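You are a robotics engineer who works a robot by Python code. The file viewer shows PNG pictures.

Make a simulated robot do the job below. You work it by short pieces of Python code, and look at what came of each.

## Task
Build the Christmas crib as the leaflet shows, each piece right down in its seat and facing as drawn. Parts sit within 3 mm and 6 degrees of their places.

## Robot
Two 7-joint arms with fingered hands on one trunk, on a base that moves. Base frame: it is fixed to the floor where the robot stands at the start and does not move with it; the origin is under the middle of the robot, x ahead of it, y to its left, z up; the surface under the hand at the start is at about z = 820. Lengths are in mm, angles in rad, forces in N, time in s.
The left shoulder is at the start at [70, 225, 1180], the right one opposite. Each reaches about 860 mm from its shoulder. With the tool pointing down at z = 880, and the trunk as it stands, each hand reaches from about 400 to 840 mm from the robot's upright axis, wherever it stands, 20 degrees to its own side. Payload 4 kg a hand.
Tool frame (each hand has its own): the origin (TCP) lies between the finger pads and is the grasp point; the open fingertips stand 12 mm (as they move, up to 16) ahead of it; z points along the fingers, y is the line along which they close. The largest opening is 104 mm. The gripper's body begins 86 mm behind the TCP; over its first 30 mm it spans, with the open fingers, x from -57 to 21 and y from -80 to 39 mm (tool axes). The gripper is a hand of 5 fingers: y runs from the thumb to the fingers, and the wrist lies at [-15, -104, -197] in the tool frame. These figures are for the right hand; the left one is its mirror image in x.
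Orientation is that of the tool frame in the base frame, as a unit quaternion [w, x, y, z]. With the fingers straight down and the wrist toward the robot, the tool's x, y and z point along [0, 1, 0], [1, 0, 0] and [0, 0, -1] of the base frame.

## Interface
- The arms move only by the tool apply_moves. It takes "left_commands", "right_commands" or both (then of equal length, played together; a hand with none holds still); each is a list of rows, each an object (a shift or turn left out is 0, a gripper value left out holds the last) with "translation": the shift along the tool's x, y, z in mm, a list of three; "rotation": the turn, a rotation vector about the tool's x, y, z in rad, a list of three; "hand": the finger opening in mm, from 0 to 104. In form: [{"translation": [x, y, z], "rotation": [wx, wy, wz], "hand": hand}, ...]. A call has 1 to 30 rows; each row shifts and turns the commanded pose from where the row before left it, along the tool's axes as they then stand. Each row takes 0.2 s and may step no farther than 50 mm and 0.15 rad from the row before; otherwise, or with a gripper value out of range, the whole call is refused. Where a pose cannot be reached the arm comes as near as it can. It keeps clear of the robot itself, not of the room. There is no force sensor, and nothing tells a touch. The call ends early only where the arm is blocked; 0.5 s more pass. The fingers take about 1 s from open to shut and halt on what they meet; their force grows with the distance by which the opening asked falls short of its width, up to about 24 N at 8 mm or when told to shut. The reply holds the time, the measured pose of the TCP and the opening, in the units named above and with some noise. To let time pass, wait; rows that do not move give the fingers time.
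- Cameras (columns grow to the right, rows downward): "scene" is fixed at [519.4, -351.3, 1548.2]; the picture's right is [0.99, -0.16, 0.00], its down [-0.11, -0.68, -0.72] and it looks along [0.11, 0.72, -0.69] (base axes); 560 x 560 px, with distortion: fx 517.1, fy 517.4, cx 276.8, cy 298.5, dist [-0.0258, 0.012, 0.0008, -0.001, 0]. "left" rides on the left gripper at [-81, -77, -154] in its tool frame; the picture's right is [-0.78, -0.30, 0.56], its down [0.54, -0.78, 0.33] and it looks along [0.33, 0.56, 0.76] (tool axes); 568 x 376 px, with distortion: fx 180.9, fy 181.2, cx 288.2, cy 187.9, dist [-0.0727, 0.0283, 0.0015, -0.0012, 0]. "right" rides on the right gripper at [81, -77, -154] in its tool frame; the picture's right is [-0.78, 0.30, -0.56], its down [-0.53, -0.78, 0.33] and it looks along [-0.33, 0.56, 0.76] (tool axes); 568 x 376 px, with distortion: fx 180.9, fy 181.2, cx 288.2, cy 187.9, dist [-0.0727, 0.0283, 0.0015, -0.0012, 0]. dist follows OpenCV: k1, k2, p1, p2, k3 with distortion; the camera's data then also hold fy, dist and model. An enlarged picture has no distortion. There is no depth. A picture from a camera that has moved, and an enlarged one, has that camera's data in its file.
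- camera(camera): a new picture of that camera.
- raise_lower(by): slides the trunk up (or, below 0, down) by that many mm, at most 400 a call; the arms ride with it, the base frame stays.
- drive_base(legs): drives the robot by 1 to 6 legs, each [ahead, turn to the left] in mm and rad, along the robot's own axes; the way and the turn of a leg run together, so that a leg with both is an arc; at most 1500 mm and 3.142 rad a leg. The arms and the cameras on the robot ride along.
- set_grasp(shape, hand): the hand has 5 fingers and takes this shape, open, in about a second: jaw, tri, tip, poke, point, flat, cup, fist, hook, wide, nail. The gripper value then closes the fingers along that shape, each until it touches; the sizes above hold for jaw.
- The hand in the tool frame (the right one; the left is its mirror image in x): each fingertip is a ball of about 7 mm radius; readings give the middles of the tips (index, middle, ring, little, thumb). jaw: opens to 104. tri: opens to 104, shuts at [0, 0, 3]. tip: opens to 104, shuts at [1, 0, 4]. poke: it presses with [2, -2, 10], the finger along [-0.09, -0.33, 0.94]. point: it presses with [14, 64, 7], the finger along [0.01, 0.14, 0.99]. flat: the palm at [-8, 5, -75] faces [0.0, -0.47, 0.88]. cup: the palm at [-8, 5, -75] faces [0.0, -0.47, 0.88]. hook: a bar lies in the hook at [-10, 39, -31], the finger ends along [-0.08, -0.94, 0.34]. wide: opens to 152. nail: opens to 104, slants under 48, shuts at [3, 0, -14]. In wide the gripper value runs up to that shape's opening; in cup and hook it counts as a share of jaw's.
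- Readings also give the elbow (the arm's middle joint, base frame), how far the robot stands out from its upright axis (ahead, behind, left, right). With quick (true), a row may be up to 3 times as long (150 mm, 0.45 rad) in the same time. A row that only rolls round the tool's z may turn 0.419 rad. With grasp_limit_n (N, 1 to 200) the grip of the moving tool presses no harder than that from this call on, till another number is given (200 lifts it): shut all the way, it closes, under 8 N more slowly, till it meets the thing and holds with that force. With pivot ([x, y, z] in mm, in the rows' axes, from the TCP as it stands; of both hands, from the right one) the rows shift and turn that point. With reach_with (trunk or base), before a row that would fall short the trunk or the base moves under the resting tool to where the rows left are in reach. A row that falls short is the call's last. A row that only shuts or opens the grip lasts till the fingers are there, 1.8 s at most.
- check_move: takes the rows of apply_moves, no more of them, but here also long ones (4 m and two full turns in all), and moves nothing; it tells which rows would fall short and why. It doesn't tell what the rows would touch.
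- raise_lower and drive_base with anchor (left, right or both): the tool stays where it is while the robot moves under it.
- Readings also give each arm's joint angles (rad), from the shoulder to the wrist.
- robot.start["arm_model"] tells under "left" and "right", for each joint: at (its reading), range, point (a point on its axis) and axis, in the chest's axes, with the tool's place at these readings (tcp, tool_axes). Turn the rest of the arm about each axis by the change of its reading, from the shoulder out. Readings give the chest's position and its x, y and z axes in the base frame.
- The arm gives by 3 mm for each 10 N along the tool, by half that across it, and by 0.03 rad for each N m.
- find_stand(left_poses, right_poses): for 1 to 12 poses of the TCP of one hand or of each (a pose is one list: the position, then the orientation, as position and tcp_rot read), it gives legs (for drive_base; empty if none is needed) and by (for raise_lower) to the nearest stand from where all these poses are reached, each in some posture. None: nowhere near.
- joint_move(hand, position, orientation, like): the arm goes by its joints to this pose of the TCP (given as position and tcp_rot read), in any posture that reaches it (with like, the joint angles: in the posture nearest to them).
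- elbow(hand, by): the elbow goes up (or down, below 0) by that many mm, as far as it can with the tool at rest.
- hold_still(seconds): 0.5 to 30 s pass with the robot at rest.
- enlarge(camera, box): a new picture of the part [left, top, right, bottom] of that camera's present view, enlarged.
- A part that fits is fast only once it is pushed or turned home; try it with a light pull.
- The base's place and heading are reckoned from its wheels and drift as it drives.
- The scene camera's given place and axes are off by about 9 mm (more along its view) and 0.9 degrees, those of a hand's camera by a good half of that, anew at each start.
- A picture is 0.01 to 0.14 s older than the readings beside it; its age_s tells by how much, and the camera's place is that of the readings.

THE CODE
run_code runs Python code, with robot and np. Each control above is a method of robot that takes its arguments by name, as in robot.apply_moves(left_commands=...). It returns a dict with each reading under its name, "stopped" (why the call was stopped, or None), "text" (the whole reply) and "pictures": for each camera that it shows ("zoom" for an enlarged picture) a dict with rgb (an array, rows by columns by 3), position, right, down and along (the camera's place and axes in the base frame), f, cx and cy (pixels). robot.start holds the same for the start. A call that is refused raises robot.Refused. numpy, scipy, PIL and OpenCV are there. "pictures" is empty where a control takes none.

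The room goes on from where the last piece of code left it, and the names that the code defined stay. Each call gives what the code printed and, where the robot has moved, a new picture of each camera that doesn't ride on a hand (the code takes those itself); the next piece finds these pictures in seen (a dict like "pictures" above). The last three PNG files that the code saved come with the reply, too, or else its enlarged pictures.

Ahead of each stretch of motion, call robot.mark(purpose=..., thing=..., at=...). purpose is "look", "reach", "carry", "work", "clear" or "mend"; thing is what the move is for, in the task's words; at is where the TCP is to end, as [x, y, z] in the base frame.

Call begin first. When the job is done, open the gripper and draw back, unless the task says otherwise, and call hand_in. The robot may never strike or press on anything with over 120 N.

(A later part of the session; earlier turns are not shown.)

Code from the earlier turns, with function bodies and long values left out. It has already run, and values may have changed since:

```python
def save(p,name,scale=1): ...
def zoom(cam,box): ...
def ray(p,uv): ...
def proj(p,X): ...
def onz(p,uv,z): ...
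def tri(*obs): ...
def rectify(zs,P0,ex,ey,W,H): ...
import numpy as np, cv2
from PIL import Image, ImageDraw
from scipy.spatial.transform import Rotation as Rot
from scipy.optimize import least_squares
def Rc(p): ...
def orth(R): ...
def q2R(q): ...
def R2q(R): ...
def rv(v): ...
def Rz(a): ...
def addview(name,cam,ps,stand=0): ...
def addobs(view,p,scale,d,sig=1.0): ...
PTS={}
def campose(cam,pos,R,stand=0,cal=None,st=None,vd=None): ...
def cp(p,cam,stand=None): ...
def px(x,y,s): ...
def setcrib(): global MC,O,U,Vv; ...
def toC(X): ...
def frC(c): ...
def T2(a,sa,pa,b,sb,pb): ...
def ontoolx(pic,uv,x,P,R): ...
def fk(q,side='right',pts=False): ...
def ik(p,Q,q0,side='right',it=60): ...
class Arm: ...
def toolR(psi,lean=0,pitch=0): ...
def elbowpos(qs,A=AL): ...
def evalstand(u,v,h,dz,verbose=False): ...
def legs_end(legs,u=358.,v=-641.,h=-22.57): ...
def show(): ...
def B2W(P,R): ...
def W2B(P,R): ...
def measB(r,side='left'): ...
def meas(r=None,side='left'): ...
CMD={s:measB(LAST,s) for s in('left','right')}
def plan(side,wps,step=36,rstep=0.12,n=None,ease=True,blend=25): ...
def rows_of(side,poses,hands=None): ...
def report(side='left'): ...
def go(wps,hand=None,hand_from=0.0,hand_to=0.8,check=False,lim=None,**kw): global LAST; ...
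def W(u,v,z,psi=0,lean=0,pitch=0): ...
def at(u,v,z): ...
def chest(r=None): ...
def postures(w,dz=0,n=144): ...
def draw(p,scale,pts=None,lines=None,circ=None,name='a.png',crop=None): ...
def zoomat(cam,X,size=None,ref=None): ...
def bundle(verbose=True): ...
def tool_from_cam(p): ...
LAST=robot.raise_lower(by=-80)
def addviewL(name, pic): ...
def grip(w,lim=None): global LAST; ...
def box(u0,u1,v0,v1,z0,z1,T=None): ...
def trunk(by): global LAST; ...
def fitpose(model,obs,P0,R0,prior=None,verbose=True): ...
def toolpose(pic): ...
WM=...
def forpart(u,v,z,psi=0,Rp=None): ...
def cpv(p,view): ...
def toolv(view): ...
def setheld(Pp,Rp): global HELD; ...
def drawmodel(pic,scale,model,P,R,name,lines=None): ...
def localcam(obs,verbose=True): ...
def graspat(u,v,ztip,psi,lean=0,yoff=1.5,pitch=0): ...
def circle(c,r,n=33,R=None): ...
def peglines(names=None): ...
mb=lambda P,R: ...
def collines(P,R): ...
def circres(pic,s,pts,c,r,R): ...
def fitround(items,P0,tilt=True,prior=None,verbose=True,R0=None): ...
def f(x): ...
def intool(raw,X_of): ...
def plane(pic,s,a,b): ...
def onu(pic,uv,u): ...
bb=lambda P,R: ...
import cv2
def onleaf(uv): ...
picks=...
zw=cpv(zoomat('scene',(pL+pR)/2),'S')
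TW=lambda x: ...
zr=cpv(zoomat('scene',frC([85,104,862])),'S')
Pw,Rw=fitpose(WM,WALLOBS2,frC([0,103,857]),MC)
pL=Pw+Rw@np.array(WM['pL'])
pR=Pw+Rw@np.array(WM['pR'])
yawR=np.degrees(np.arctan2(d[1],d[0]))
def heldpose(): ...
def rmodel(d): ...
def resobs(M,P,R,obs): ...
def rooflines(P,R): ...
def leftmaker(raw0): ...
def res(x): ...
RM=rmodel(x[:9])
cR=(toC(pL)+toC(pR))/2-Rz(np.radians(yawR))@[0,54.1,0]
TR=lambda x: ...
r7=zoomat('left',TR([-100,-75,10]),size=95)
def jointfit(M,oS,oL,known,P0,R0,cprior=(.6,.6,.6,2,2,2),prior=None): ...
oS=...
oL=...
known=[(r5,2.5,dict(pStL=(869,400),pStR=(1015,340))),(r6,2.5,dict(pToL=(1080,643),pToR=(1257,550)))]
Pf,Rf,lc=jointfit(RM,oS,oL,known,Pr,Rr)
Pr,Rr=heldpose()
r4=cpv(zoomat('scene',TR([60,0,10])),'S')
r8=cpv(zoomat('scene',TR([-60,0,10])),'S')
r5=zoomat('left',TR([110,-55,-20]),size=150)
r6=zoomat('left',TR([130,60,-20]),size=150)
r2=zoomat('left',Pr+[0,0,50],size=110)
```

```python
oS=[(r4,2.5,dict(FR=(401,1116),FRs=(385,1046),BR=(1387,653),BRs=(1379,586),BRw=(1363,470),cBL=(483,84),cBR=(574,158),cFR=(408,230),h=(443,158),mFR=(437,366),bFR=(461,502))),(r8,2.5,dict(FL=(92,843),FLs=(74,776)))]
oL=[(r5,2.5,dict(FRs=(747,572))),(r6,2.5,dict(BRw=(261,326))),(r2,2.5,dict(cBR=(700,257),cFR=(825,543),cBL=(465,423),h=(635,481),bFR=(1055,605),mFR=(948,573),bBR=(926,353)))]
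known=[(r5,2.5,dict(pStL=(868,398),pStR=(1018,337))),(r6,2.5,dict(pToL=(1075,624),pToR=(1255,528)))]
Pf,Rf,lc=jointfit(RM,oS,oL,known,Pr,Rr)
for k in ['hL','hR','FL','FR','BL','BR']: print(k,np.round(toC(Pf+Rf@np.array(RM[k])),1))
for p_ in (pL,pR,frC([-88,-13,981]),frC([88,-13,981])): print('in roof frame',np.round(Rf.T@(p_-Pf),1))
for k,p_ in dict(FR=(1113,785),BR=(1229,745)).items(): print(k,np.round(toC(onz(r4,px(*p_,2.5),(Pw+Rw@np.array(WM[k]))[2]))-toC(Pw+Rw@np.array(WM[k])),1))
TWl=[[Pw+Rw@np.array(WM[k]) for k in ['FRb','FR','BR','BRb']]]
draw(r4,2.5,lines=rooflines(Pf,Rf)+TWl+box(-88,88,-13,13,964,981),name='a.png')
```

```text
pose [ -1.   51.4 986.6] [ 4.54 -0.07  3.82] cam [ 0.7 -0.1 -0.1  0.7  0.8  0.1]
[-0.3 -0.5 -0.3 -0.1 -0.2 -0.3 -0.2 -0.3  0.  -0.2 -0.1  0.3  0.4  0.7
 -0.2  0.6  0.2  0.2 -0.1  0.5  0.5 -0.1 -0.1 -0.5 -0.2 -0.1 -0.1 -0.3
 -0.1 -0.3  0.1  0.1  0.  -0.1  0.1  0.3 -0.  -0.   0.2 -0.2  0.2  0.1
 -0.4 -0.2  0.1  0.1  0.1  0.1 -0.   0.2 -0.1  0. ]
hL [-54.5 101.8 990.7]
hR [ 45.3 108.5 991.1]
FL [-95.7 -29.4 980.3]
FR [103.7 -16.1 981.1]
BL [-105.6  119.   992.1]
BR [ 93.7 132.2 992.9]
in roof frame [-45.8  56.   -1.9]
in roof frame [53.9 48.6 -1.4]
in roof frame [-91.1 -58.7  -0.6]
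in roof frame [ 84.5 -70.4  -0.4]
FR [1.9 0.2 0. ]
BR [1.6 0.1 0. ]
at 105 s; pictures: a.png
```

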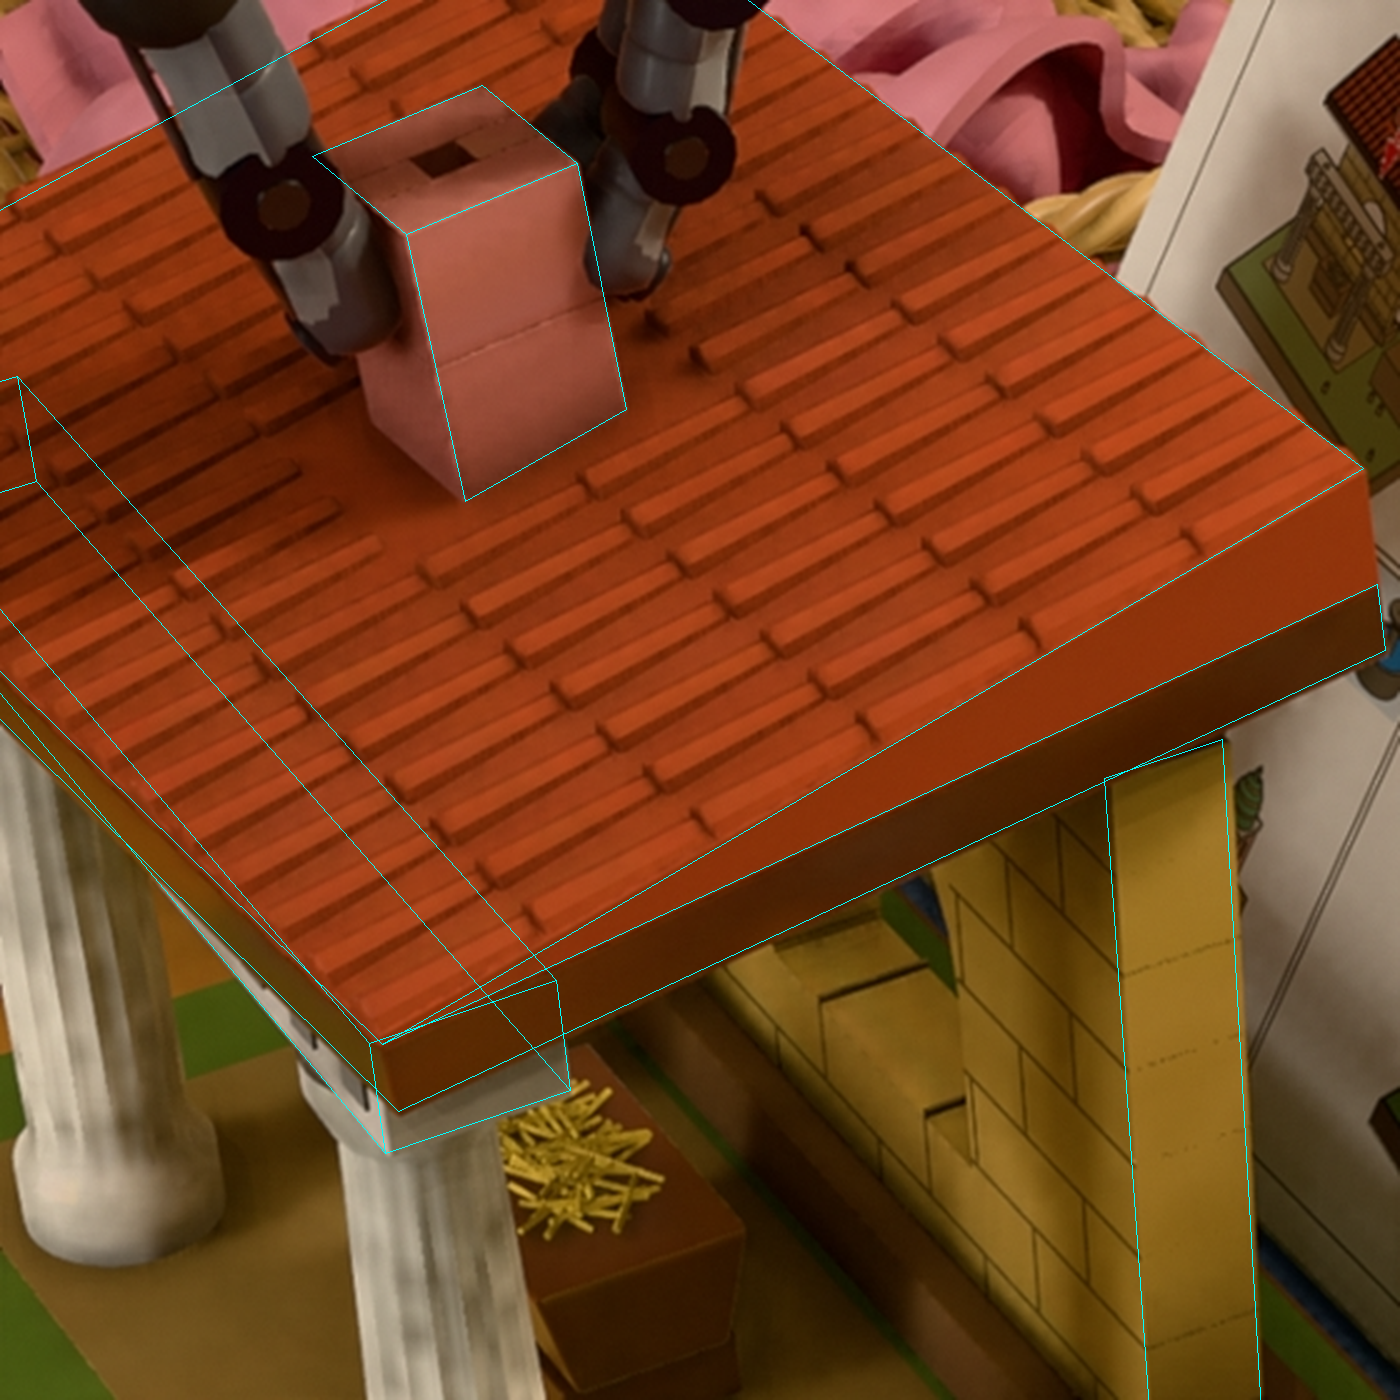

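```python
def warp_to(src,dst):
    H,Wd=np.asarray(dst['rgb']).shape[:2]; xx,yy=np.meshgrid(np.arange(Wd),np.arange(H))
    mx=(xx-dst['cx'])/dst['f']*src['f']+src['cx']; my=(yy-dst['cy'])/dst['f']*src['f']+src['cy']
    return mx,my
def resample(src,dst):
    H,Wd=np.asarray(dst['rgb']).shape[:2]; xx,yy=np.meshgrid(np.arange(Wd),np.arange(H))
    D=dst['along']+((xx.ravel()-dst['cx'])/dst['f'])[:,None]*dst['right']+((yy.ravel()-dst['cy'])/dst['f'])[:,None]*dst['down']
    m=proj(src,dst['position']+1000*D).astype('float32').reshape(H,Wd,2)
    return cv2.remap(np.asarray(src['rgb']).astype('uint8'),m[...,0],m[...,1],cv2.INTER_LANCZOS4)
now=cpv(zoomat('scene',frC([60,103,930])),'S')
A_=resample(zw,now); B_=resample(zr,now); base=np.where(A_.sum(2,keepdims=True)>0,A_,B_)
g=lambda a:cv2.cvtColor(np.asarray(a).astype('uint8'),cv2.COLOR_RGB2GRAY).astype(float)
def hp(a):
    a=g(a); return np.clip(128+400*(a-cv2.GaussianBlur(a,(0,0),5))/(cv2.GaussianBlur(a,(0,0),5)+10),0,255)
comp=np.stack([hp(base),hp(now['rgb']),hp(now['rgb'])],2).astype('uint8')
Image.fromarray(comp).resize((1400,1400),Image.LANCZOS).save('a.png'); save(now,'b.png',2.5)
rt=robot.camera(camera='right')['pictures']['right']; save(rt,'c.png',2)
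print(toC(cp(rt,'right')['position']), toC(meas(LAST,'right')[0]))
```

```text
[ 834.61584633 -373.5214783  1240.10410455] [ 941.21133061 -340.79514464 1088.9       ]
at 105 s; pictures: a.png, b.png, c.png
```

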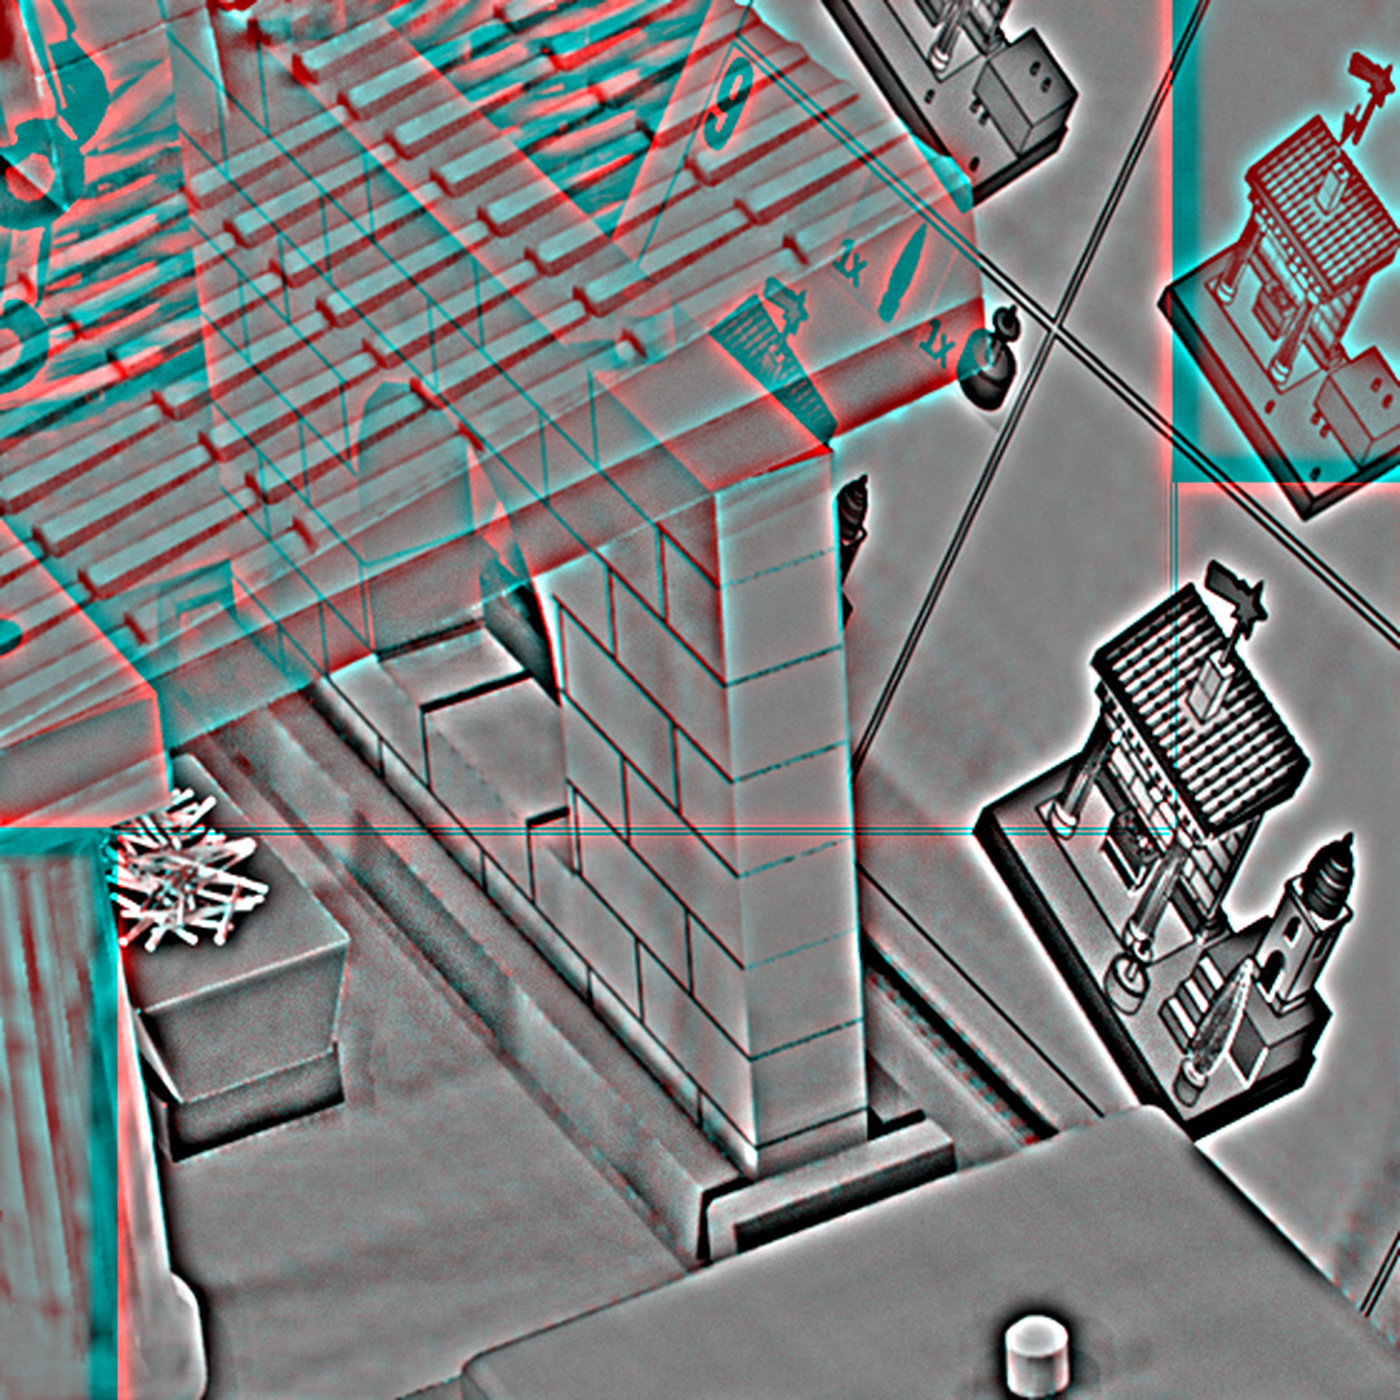

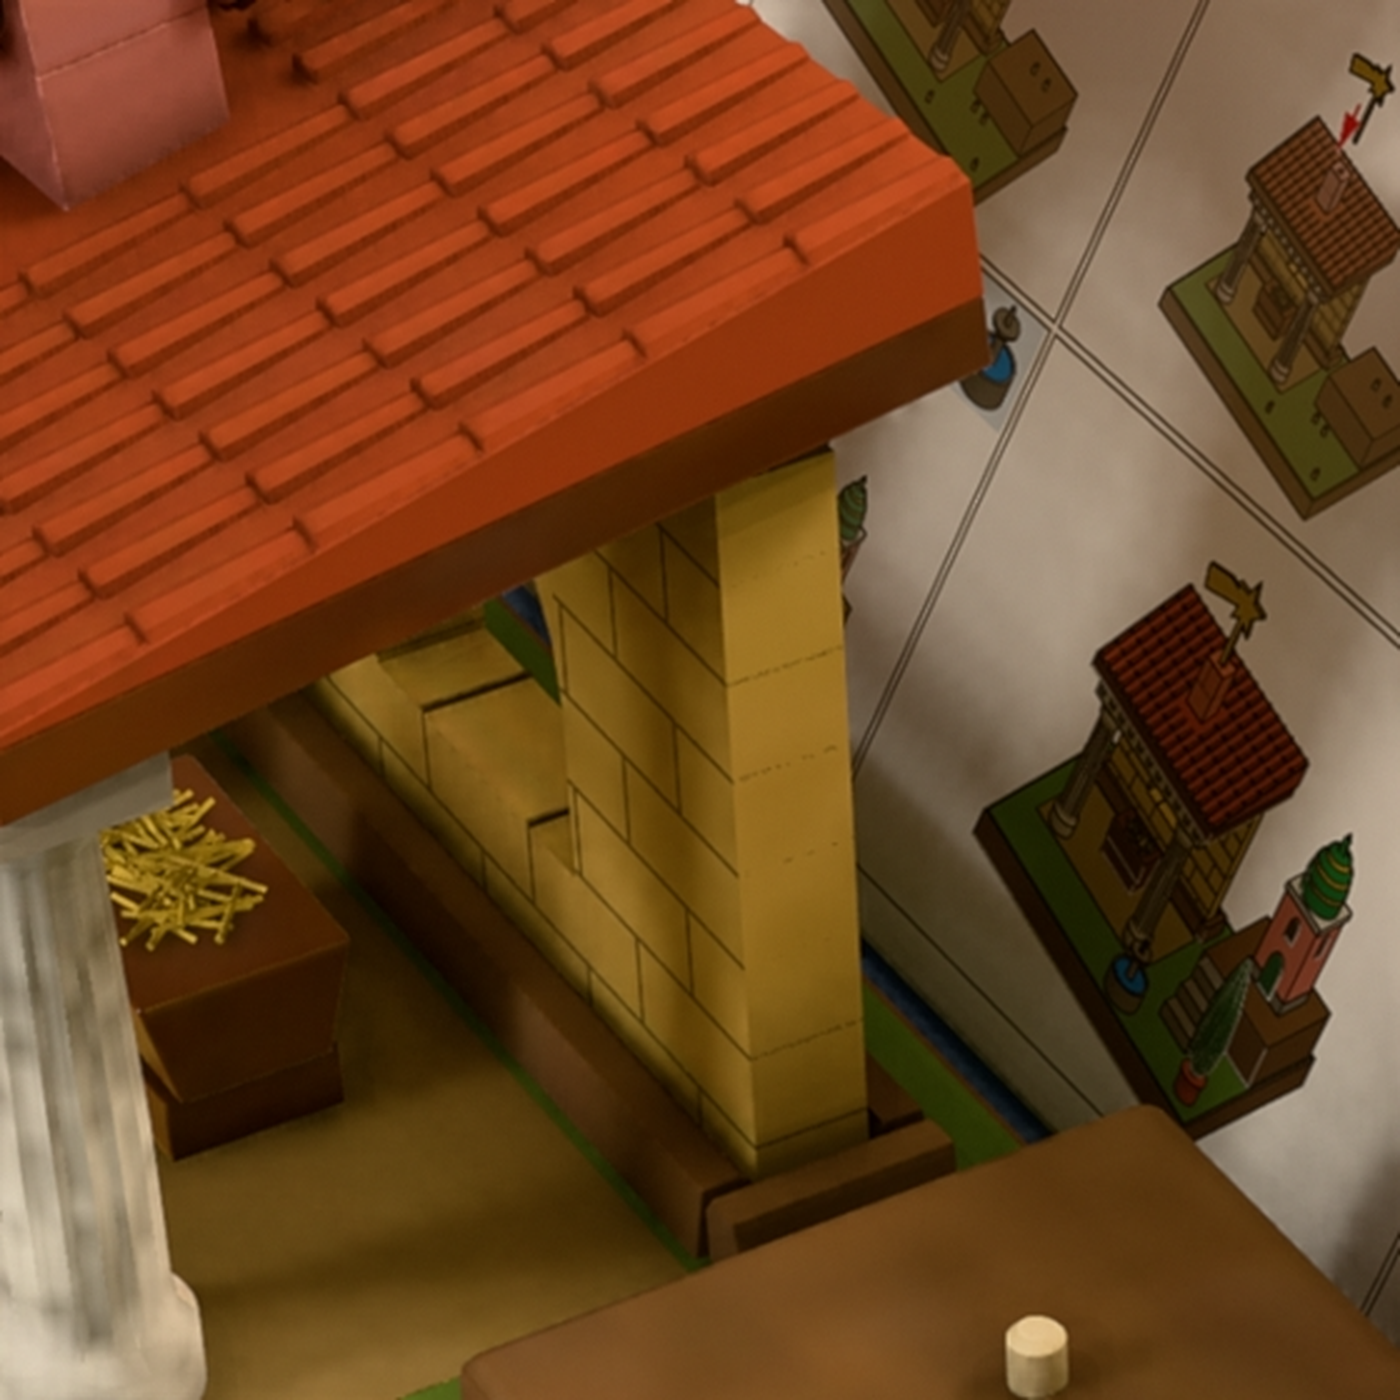

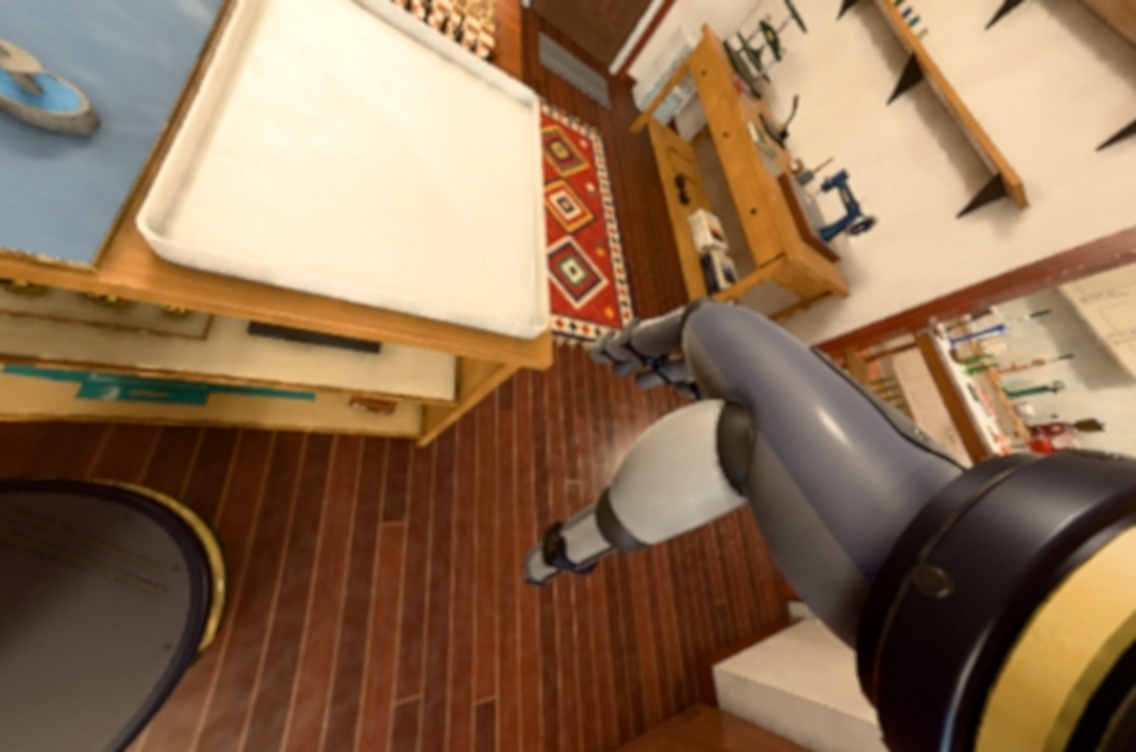

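```python
Pc,Rc0=B2W(*CMD['left']); c=toC(Pc)
robot.mark(purpose='mend',thing='roof',at=at(c[0],c[1],c[2]-3))
go([(Pc+[0,0,12],Rc0)],step=6)
Pr,Rr=heldpose()
def roofpics():
    global r4,r8,r5,r6,r2,r7
    r4=cpv(zoomat('scene',TR([60,0,10])),'S'); r8=cpv(zoomat('scene',TR([-60,0,10])),'S')
    r5=zoomat('left',TR([110,-55,-20]),size=150); r6=zoomat('left',TR([130,60,-20]),size=150); r2=zoomat('left',Pr+[0,0,50],size=110); r7=zoomat('left',TR([-100,-75,10]),size=95)
    pg=peglines(['pFou','pTree','pStL','pStR','pToL','pToR'])
    draw(r4,2.5,lines=rooflines(Pr,Rr),name='a.png')
    a=draw(r5,2.5,lines=rooflines(Pr,Rr)+pg,name='t.png'); b=draw(r6,2.5,lines=rooflines(Pr,Rr)+pg,name='t.png')
    im=Image.new('RGB',(1420,1400)); im.paste(a.crop((0,200,1420,900)),(0,0)); im.paste(b.crop((0,200,1420,900)),(0,700)); im.save('b.png')
    a=draw(r8,2.5,lines=rooflines(Pr,Rr),name='t.png'); b=draw(r7,2.5,lines=rooflines(Pr,Rr),name='t.png'); c=draw(r2,2.5,lines=rooflines(Pr,Rr),name='t.png')
    im=Image.new('RGB',(1400,1400)); im.paste(a.crop((0,400,700,1100)),(0,0)); im.paste(b.crop((400,100,1100,800)),(700,0)); im.paste(c.crop((0,100,1400,800)),(0,700)); im.save('c.png')
    import os; os.remove('t.png')
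roofpics(); print(LAST['left_fingertips'])
```

```text
left TCP [5.0000e-01 5.0700e+01 1.0447e+03] err [ 1.6  0.3 -1. ] rot err(mrad) [-3.  2.  2.] w 18.5 q [ 1.7   2.34 -1.68  1.92  1.33 -0.93  0.25] elbow [ -54. -370. 1235.] chest z 1264.4 stop None
[[-8.6, 15.0, 3.7], [8.6, 15.6, 3.4], [25.0, -4.7, -65.2], [37.1, -5.2, -70.6], [0.1, -19.3, 3.3]]
at 106 s; pictures: scene, a.png, b.png, c.png
```

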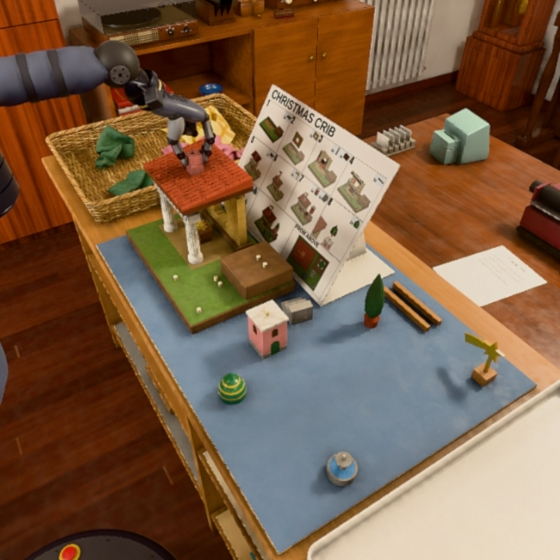

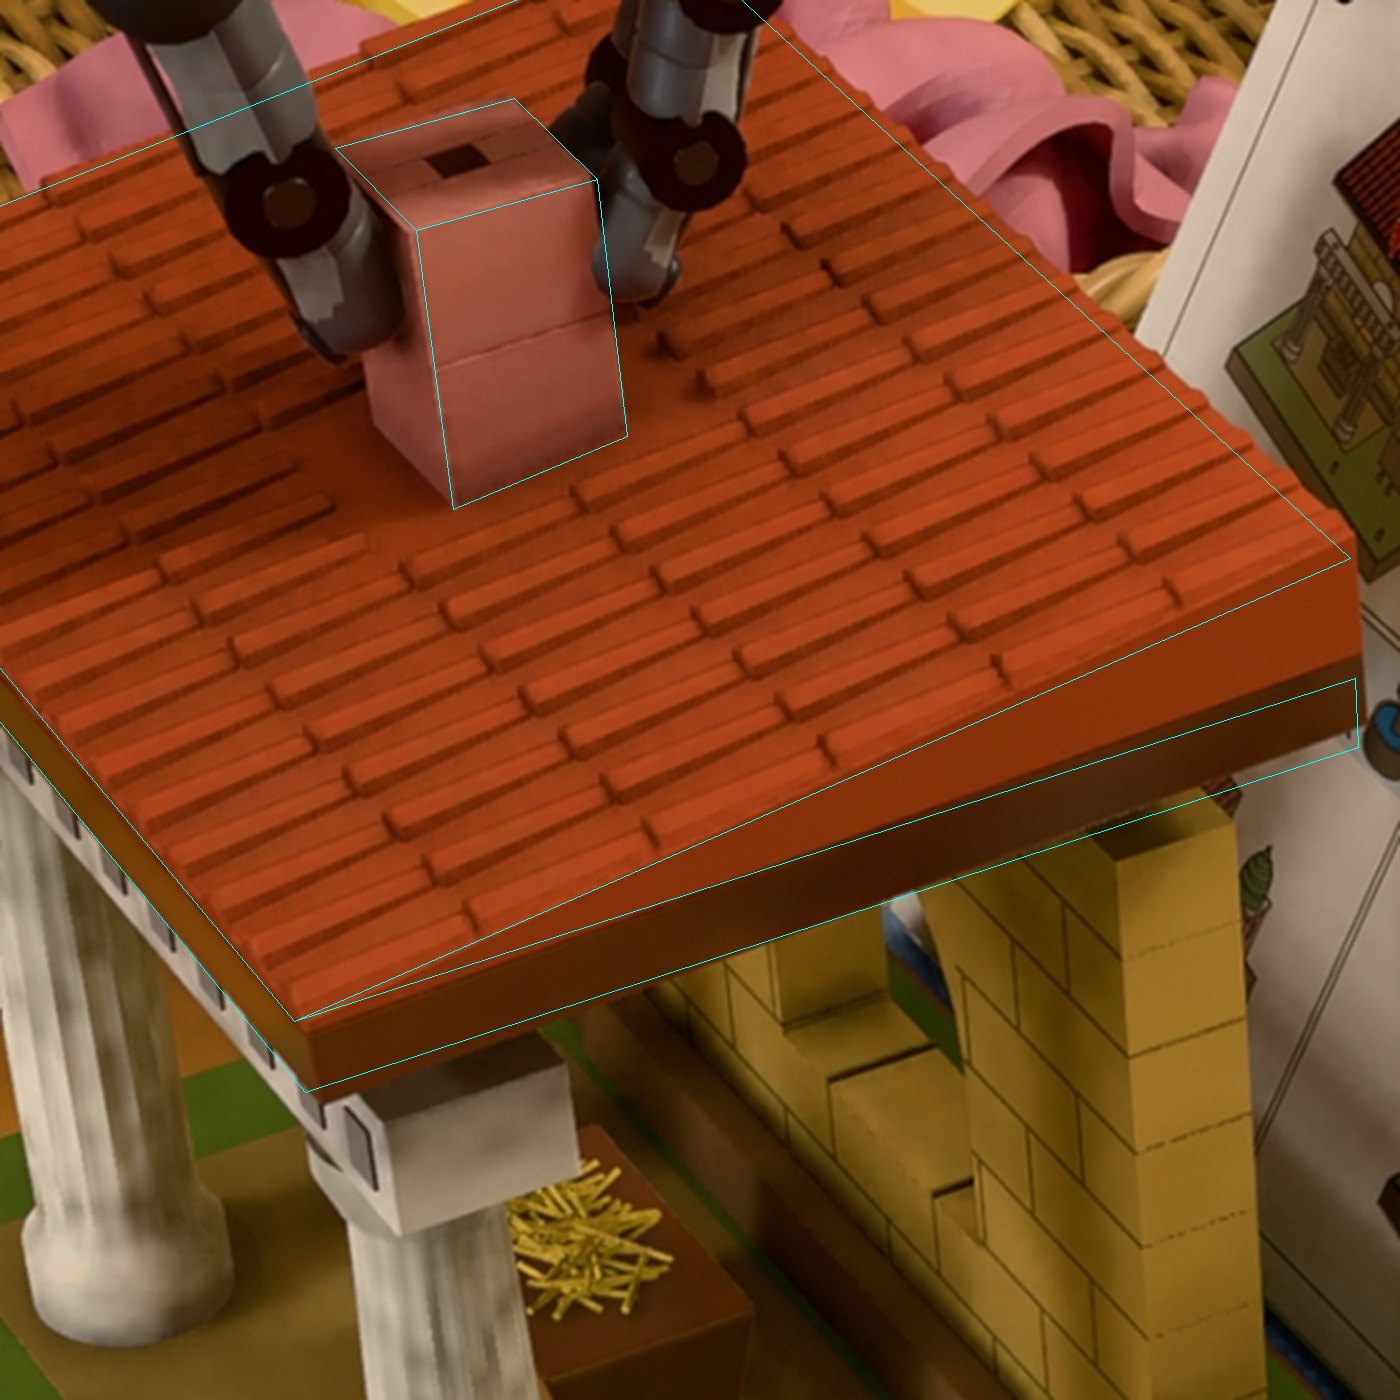

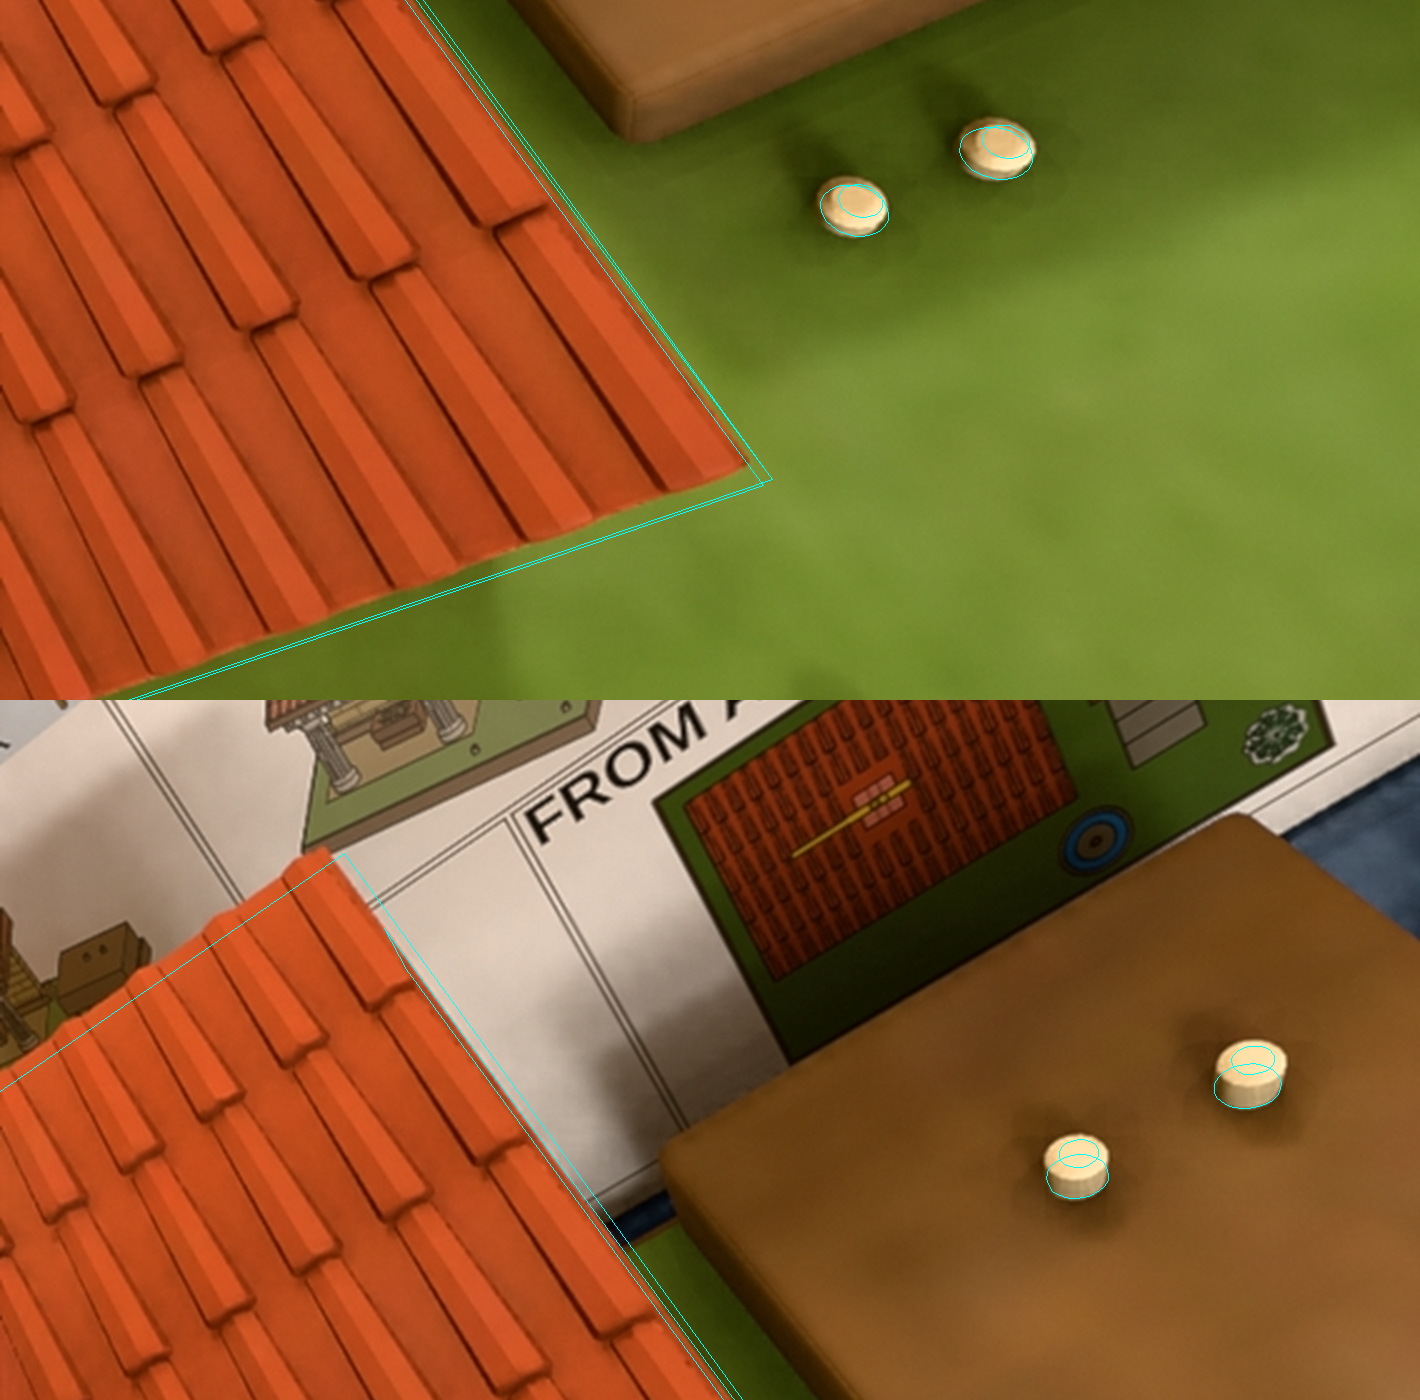

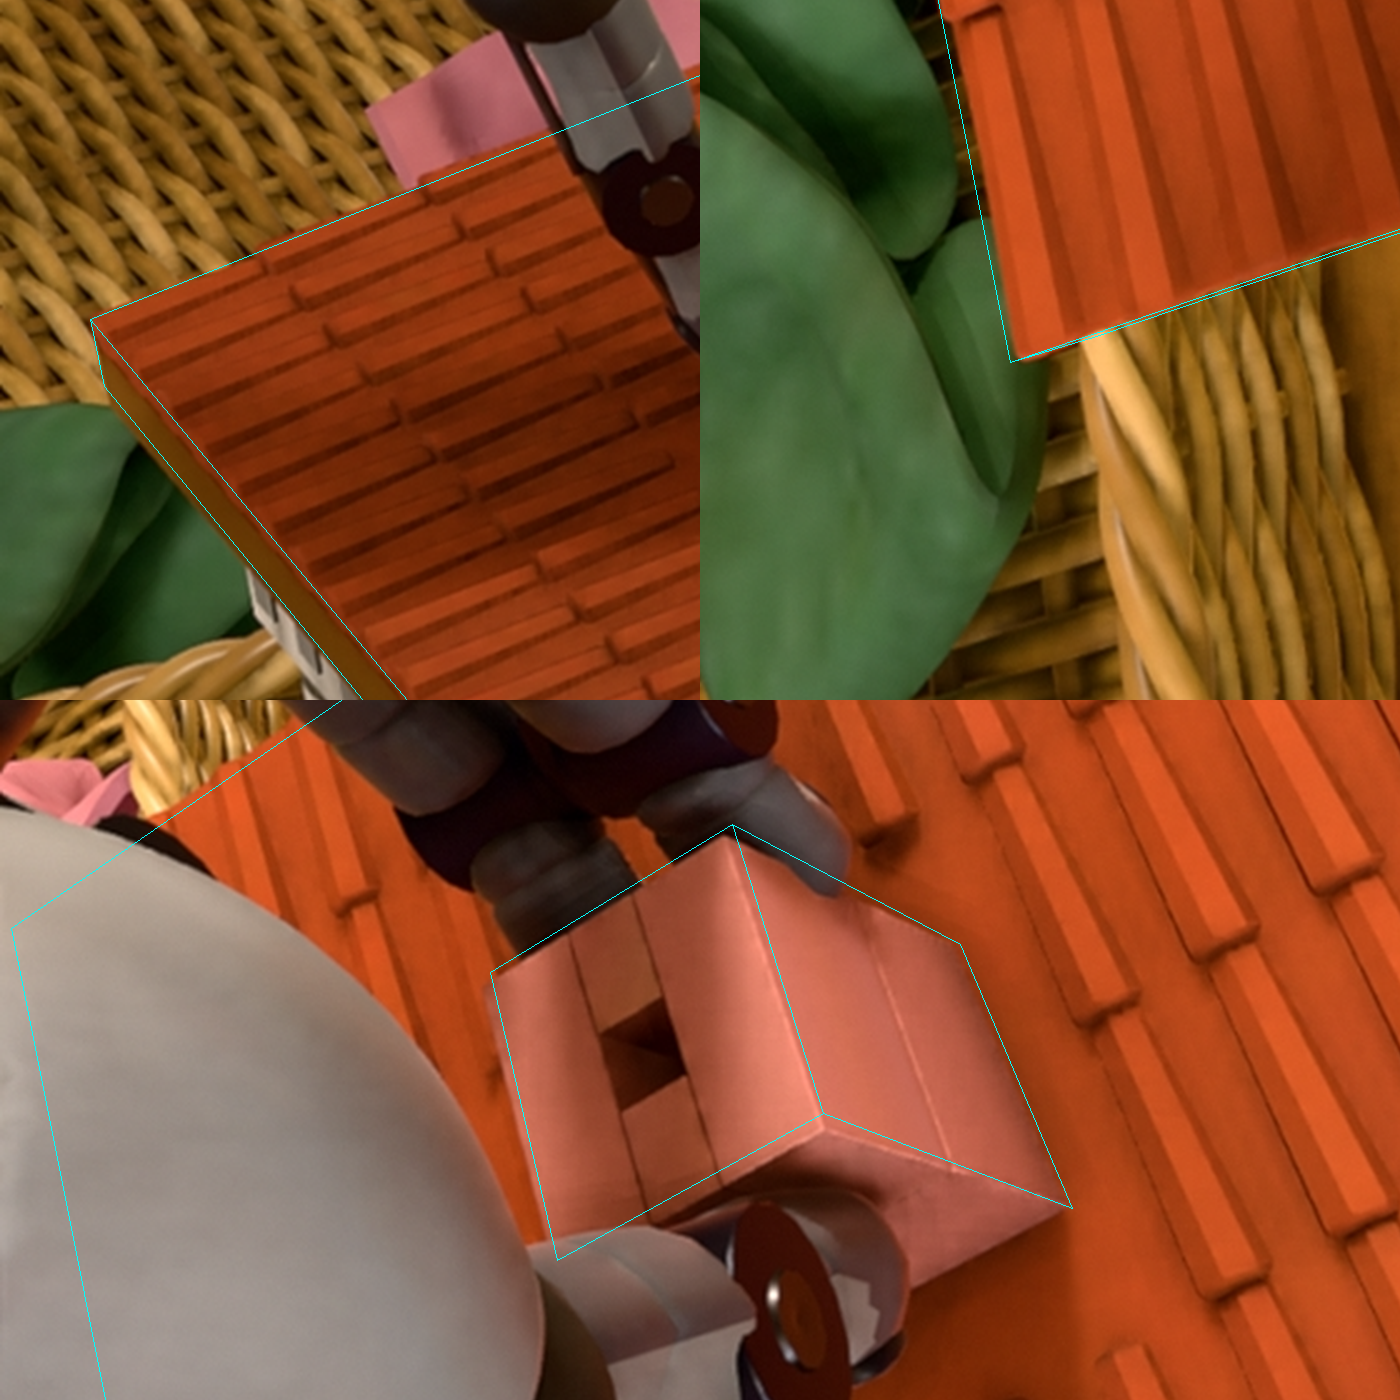

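```python
oS=[(r4,2.5,dict(FR=(320,1105),FRs=(308,1033),BR=(1365,725),BRs=(1360,655),BRw=(1352,534),cBL=(503,96),cBR=(587,175),cFR=(410,231),h=(457,159),mFR=(433,368),bFR=(452,507))),(r8,2.5,dict(FL=(104,795),FLs=(90,728)))]
oL=[(r5,2.5,dict(FRs=(750,664))),(r6,2.5,dict(BRw=(327,347))),(r7,2.5,dict(FLs=(717,462))),(r2,2.5,dict(cBR=(728,235),cFR=(823,527),cBL=(487,388),h=(643,454),bFR=(1070,609),mFR=(953,569)))]
known=[(r5,2.5,dict(pStL=(857,398),pStR=(1003,340))),(r6,2.5,dict(pToL=(1077,651),pToR=(1254,558)))]
Pf,Rf,lc=jointfit(RM,oS,oL,known,Pr,Rr)
for k in ['hL','hR']: print(k,np.round(toC(Pf+Rf@np.array(RM[k])),1))
for k,p_ in dict(FR=(1117,859),BR=(1233,820)).items(): print(k,np.round(toC(onz(r4,px(*p_,2.5),981.0)),1))
for k,p_ in dict(FL=(389,514),BL=(499,480),FR=(940,1063),BR=(1057,1022)).items(): print('before',k,np.round(toC(onz(zw,px(*p_,2.5),981.0)),1))
for k,p_ in dict(pL=(545,546),pR=(872,866)).items(): print('before',k,np.round(toC(onz(zw,px(*p_,2.5),989.3)),1))
now=cpv(zoomat('scene',frC([60,103,930])),'S')
A_=resample(zw,now); B_=resample(zr,now); base=np.where(A_.sum(2,keepdims=True)>0,A_,B_)
H0=hp(base).astype('float32'); H1=hp(now['rgb']).astype('float32')
for nm,(x0,y0,x1,y1) in dict(top=(240,225,345,300),mid=(235,340,345,430),sill=(160,265,215,320),leaf=(400,60,460,150)).items():
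    Wm=np.eye(2,3,dtype='float32'); 
    T_=H0[y0:y1,x0:x1]; m_=cv2.matchTemplate(cv2.resize(H1[y0-4:y1+4,x0-4:x1+4],None,fx=8,fy=8,interpolation=cv2.INTER_CUBIC),cv2.resize(T_,None,fx=8,fy=8,interpolation=cv2.INTER_CUBIC),cv2.TM_CCOEFF_NORMED)
    j,i=np.unravel_index(m_.argmax(),m_.shape); print(nm,(i/8-4)*.35,(j/8-4)*.35,'mm',m_.max())
```

```text
pose [ -1.7  50.6 996.8] [1.73 0.36 0.12] cam [ 0.1  0.6 -0.7 -0.2  2.1  0.5]
[ 0.1 -0.1 -0.1  0.2 -0.2 -0.1 -0.2  0.1 -0.2  0.3  0.1 -0.5  0.2 -0.1
 -0.1  0.1  0.   0.3 -0.1  0.4  0.3 -0.1  0.  -0.1 -0.2 -0.   0.2 -0.
 -0.  -0.   0.6 -0.1 -0.2  0.   0.1  0.  -0.3 -0.2 -0.  -0.1 -0.5 -0.2
  0.1  0.1  0.2  0.1  0.  -0.   0.2  0.2 -0.3  0.2]
hL [-51.8 104.4 998.8]
hR [ 48.2 104.6 998.2]
FR [ 84.7  94.8 981. ]
BR [ 84.6 112.3 981. ]
before FL [-84.5  95.2 981. ]
before BL [-84.9 113.1 981. ]
before FR [ 84.8  94.5 981. ]
before BR [ 84.5 112.3 981. ]
before pL [-50.5 104.4 989.3]
before pR [ 49.4 103.8 989.3]
top 0.13124999999999998 0.175 mm 0.90789205
mid 0.04375 0.0875 mm 0.9546414
sill 0.13124999999999998 0.175 mm 0.9655306
leaf 0.04375 0.0875 mm 0.98904914
at 106 s; pictures: 366_zoom.png
```

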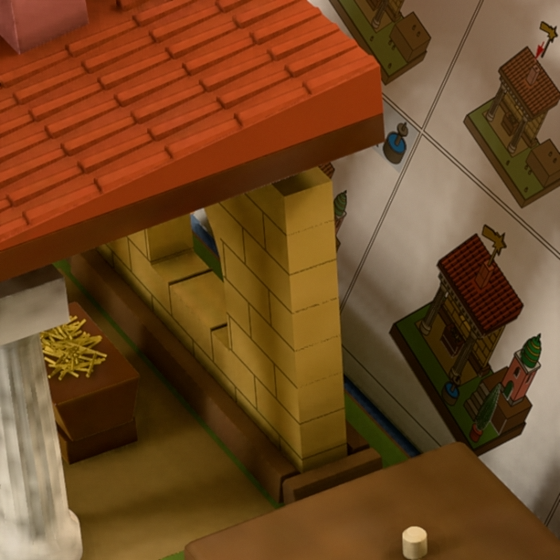

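```python
Xl=frC([215,155.6+.545*38,875]); 
zt=zoomat('left',Xl,size=84); save(zt,'a.png',2.5)
```

```text
at 106 s; pictures: a.png
```

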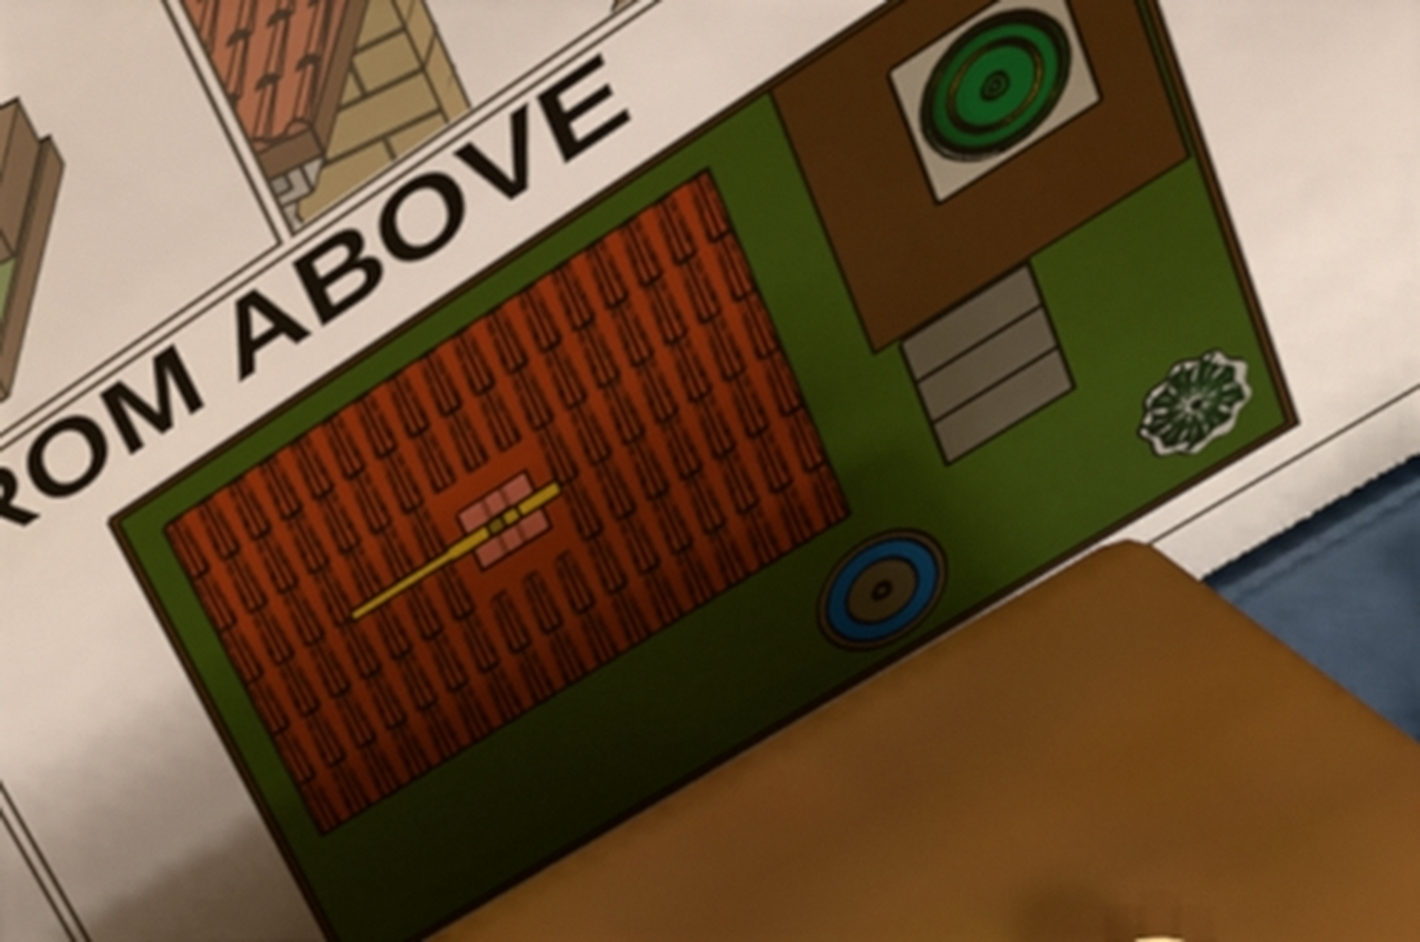

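```python
def hfit(pk,freedome=False):
    ks=['rBL','rBR','rFR','rFL','fou','tree','dome','ch']
    def model(y):
        cu,cv,dv,e=y; a=99.9+e; b=74.57+e
        return np.array([[cu-a,cv+b],[cu+a,cv+b],[cu+a,cv-b],[cu-a,cv-b],[100,-59.9],[207.3,-59.6],[184.3,91+dv],[cu,cv]])
    src=np.array([pk[k] for k in ks],float); H0,_=cv2.findHomography(src,model([0,50,0,0]))
    ap=lambda H,s:(lambda w:w[:,:2]/w[:,2:])(np.c_[s,np.ones(len(s))]@H.T)
    def res(x): return np.r_[(ap(np.r_[x[:8],1].reshape(3,3),src)-model(x[8:])).ravel(),x[10]*(0.02 if freedome else 3),x[11]*1]
    s=least_squares(res,np.r_[H0.ravel()[:8],0,50,0,0],x_scale=np.r_[np.abs(H0.ravel()[:8])+1e-6,1,1,1,1]); H=np.r_[s.x[:8],1].reshape(3,3)
    print('cu,cv,dome dv,e',np.round(s.x[8:],2),'res',np.round(s.fun,1))
    print({k:np.round(ap(H,np.array([v],float))[0],1).tolist() for k,v in pk.items() if k not in ks}); return H
pk2=dict(rBL=(164,528),rBR=(708,168),rFR=(850,514),rFL=(324,833),ch=(504.5,519.5),fou=(882,590),tree=(1194,402),dome=(994,85),bBL=(109,521),bFR=(1300,423),t1=(889,72),t4=(938,204),t3=(1102,100),hFL=(874,353),hFR=(1189,157),s1=(900,342),s2=(1029,261),s3=(1075,388),s4=(947,465))
for fd in (False,True):
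    hfit(pk2,fd); hfit(picks,fd)
```

```text
cu,cv,dome dv,e [-8.000e-02  4.992e+01 -1.000e-02  0.000e+00] res [-0.1 -0.  -0.  -0.  -0.2 -0.2  0.1 -0.  -0.2 -0.2  0.2  0.3  0.  -0.1
  0.2  0.3 -0.   0. ]
{'bBL': [-115.1, 139.5], 'bFR': [234.5, -89.7], 't1': [158.0, 116.9], 't4': [157.7, 63.8], 't3': [211.2, 63.6], 'hFL': [124.6, 27.1], 'hFR': [228.9, 26.7], 's1': [132.9, 25.2], 's2': [176.4, 25.4], 's3': [176.2, -28.7], 's4': [132.5, -28.5]}
cu,cv,dome dv,e [-9.900e-01  5.072e+01 -4.000e-02  3.900e-01] res [ 0.1  0.  -0.5  0.4  0.1 -0.2 -0.2 -0.  -0.3  0.3  0.1  0.   0.2 -0.3
  0.5 -0.3 -0.1  0.4]
{'bBL': [-117.8, 142.2], 'bBR': [234.5, 140.1], 'bFR': [234.1, -89.4], 't1': [158.2, 117.6], 't2': [211.0, 116.7], 't3': [211.5, 64.5], 't4': [158.2, 64.1], 's1': [133.4, 25.2], 's2': [176.3, 24.9], 's3': [176.4, -28.1], 's4': [132.7, -27.6], 'hFL': [125.5, 27.4]}
cu,cv,dome dv,e [ 0.11 49.61 -0.54 -0.12] res [-0.1 -0.1  0.  -0.1 -0.2 -0.2  0.1  0.  -0.1 -0.2  0.1  0.2  0.  -0.
  0.2  0.3 -0.  -0.1]
{'bBL': [-114.8, 139.0], 'bFR': [234.4, -89.7], 't1': [158.1, 116.4], 't4': [157.7, 63.5], 't3': [211.1, 63.2], 'hFL': [124.6, 26.8], 'hFR': [228.8, 26.4], 's1': [133.0, 25.0], 's2': [176.4, 25.1], 's3': [176.2, -28.8], 's4': [132.6, -28.6]}
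cu,cv,dome dv,e [-3.600e-01  4.971e+01 -1.720e+00 -1.000e-02] res [ 0.  -0.1 -0.4  0.2  0.2 -0.  -0.2  0.2 -0.   0.1 -0.1 -0.1  0.2 -0.
  0.5 -0.3 -0.  -0. ]
{'bBL': [-116.8, 140.6], 'bBR': [234.4, 138.4], 'bFR': [233.7, -89.3], 't1': [158.3, 116.0], 't2': [210.9, 115.1], 't3': [211.4, 63.4], 't4': [158.3, 63.0], 's1': [133.5, 24.4], 's2': [176.3, 24.1], 's3': [176.3, -28.6], 's4': [132.8, -28.1], 'hFL': [125.6, 26.5]}
at 106 s; pictures: none, as the robot has not moved
```

```python
def roofat(hu,hv,hz,yaw,pitch=0,roll=0):
    """tool pose for the roof with the mid-point of its holes at hu,hv,hz"""
    Rp=MC@Rz(np.radians(yaw))@rv([np.radians(pitch),np.radians(roll),0]); c=toC(frC([hu,hv,hz])-Rp@np.array([0,54,0.]))
    return forpart(*c,Rp=Rp)
setheld(Pf,Rf)
go([roofat(0.9,103.25,992.3,-0.55,-0.7)],step=4)
Pr,Rr=heldpose(); roofpics()
```

```text
left TCP [   2.5   52.1 1038.3] err [ 1.8  1.  -3.5] rot err(mrad) [ 4. -3. -5.] w 18.5 q [ 1.7   2.32 -1.68  1.9   1.36 -0.96  0.22] elbow [ -54. -364. 1235.] chest z 1262.9 stop None
at 107 s; pictures: scene, a.png, b.png, c.png
```

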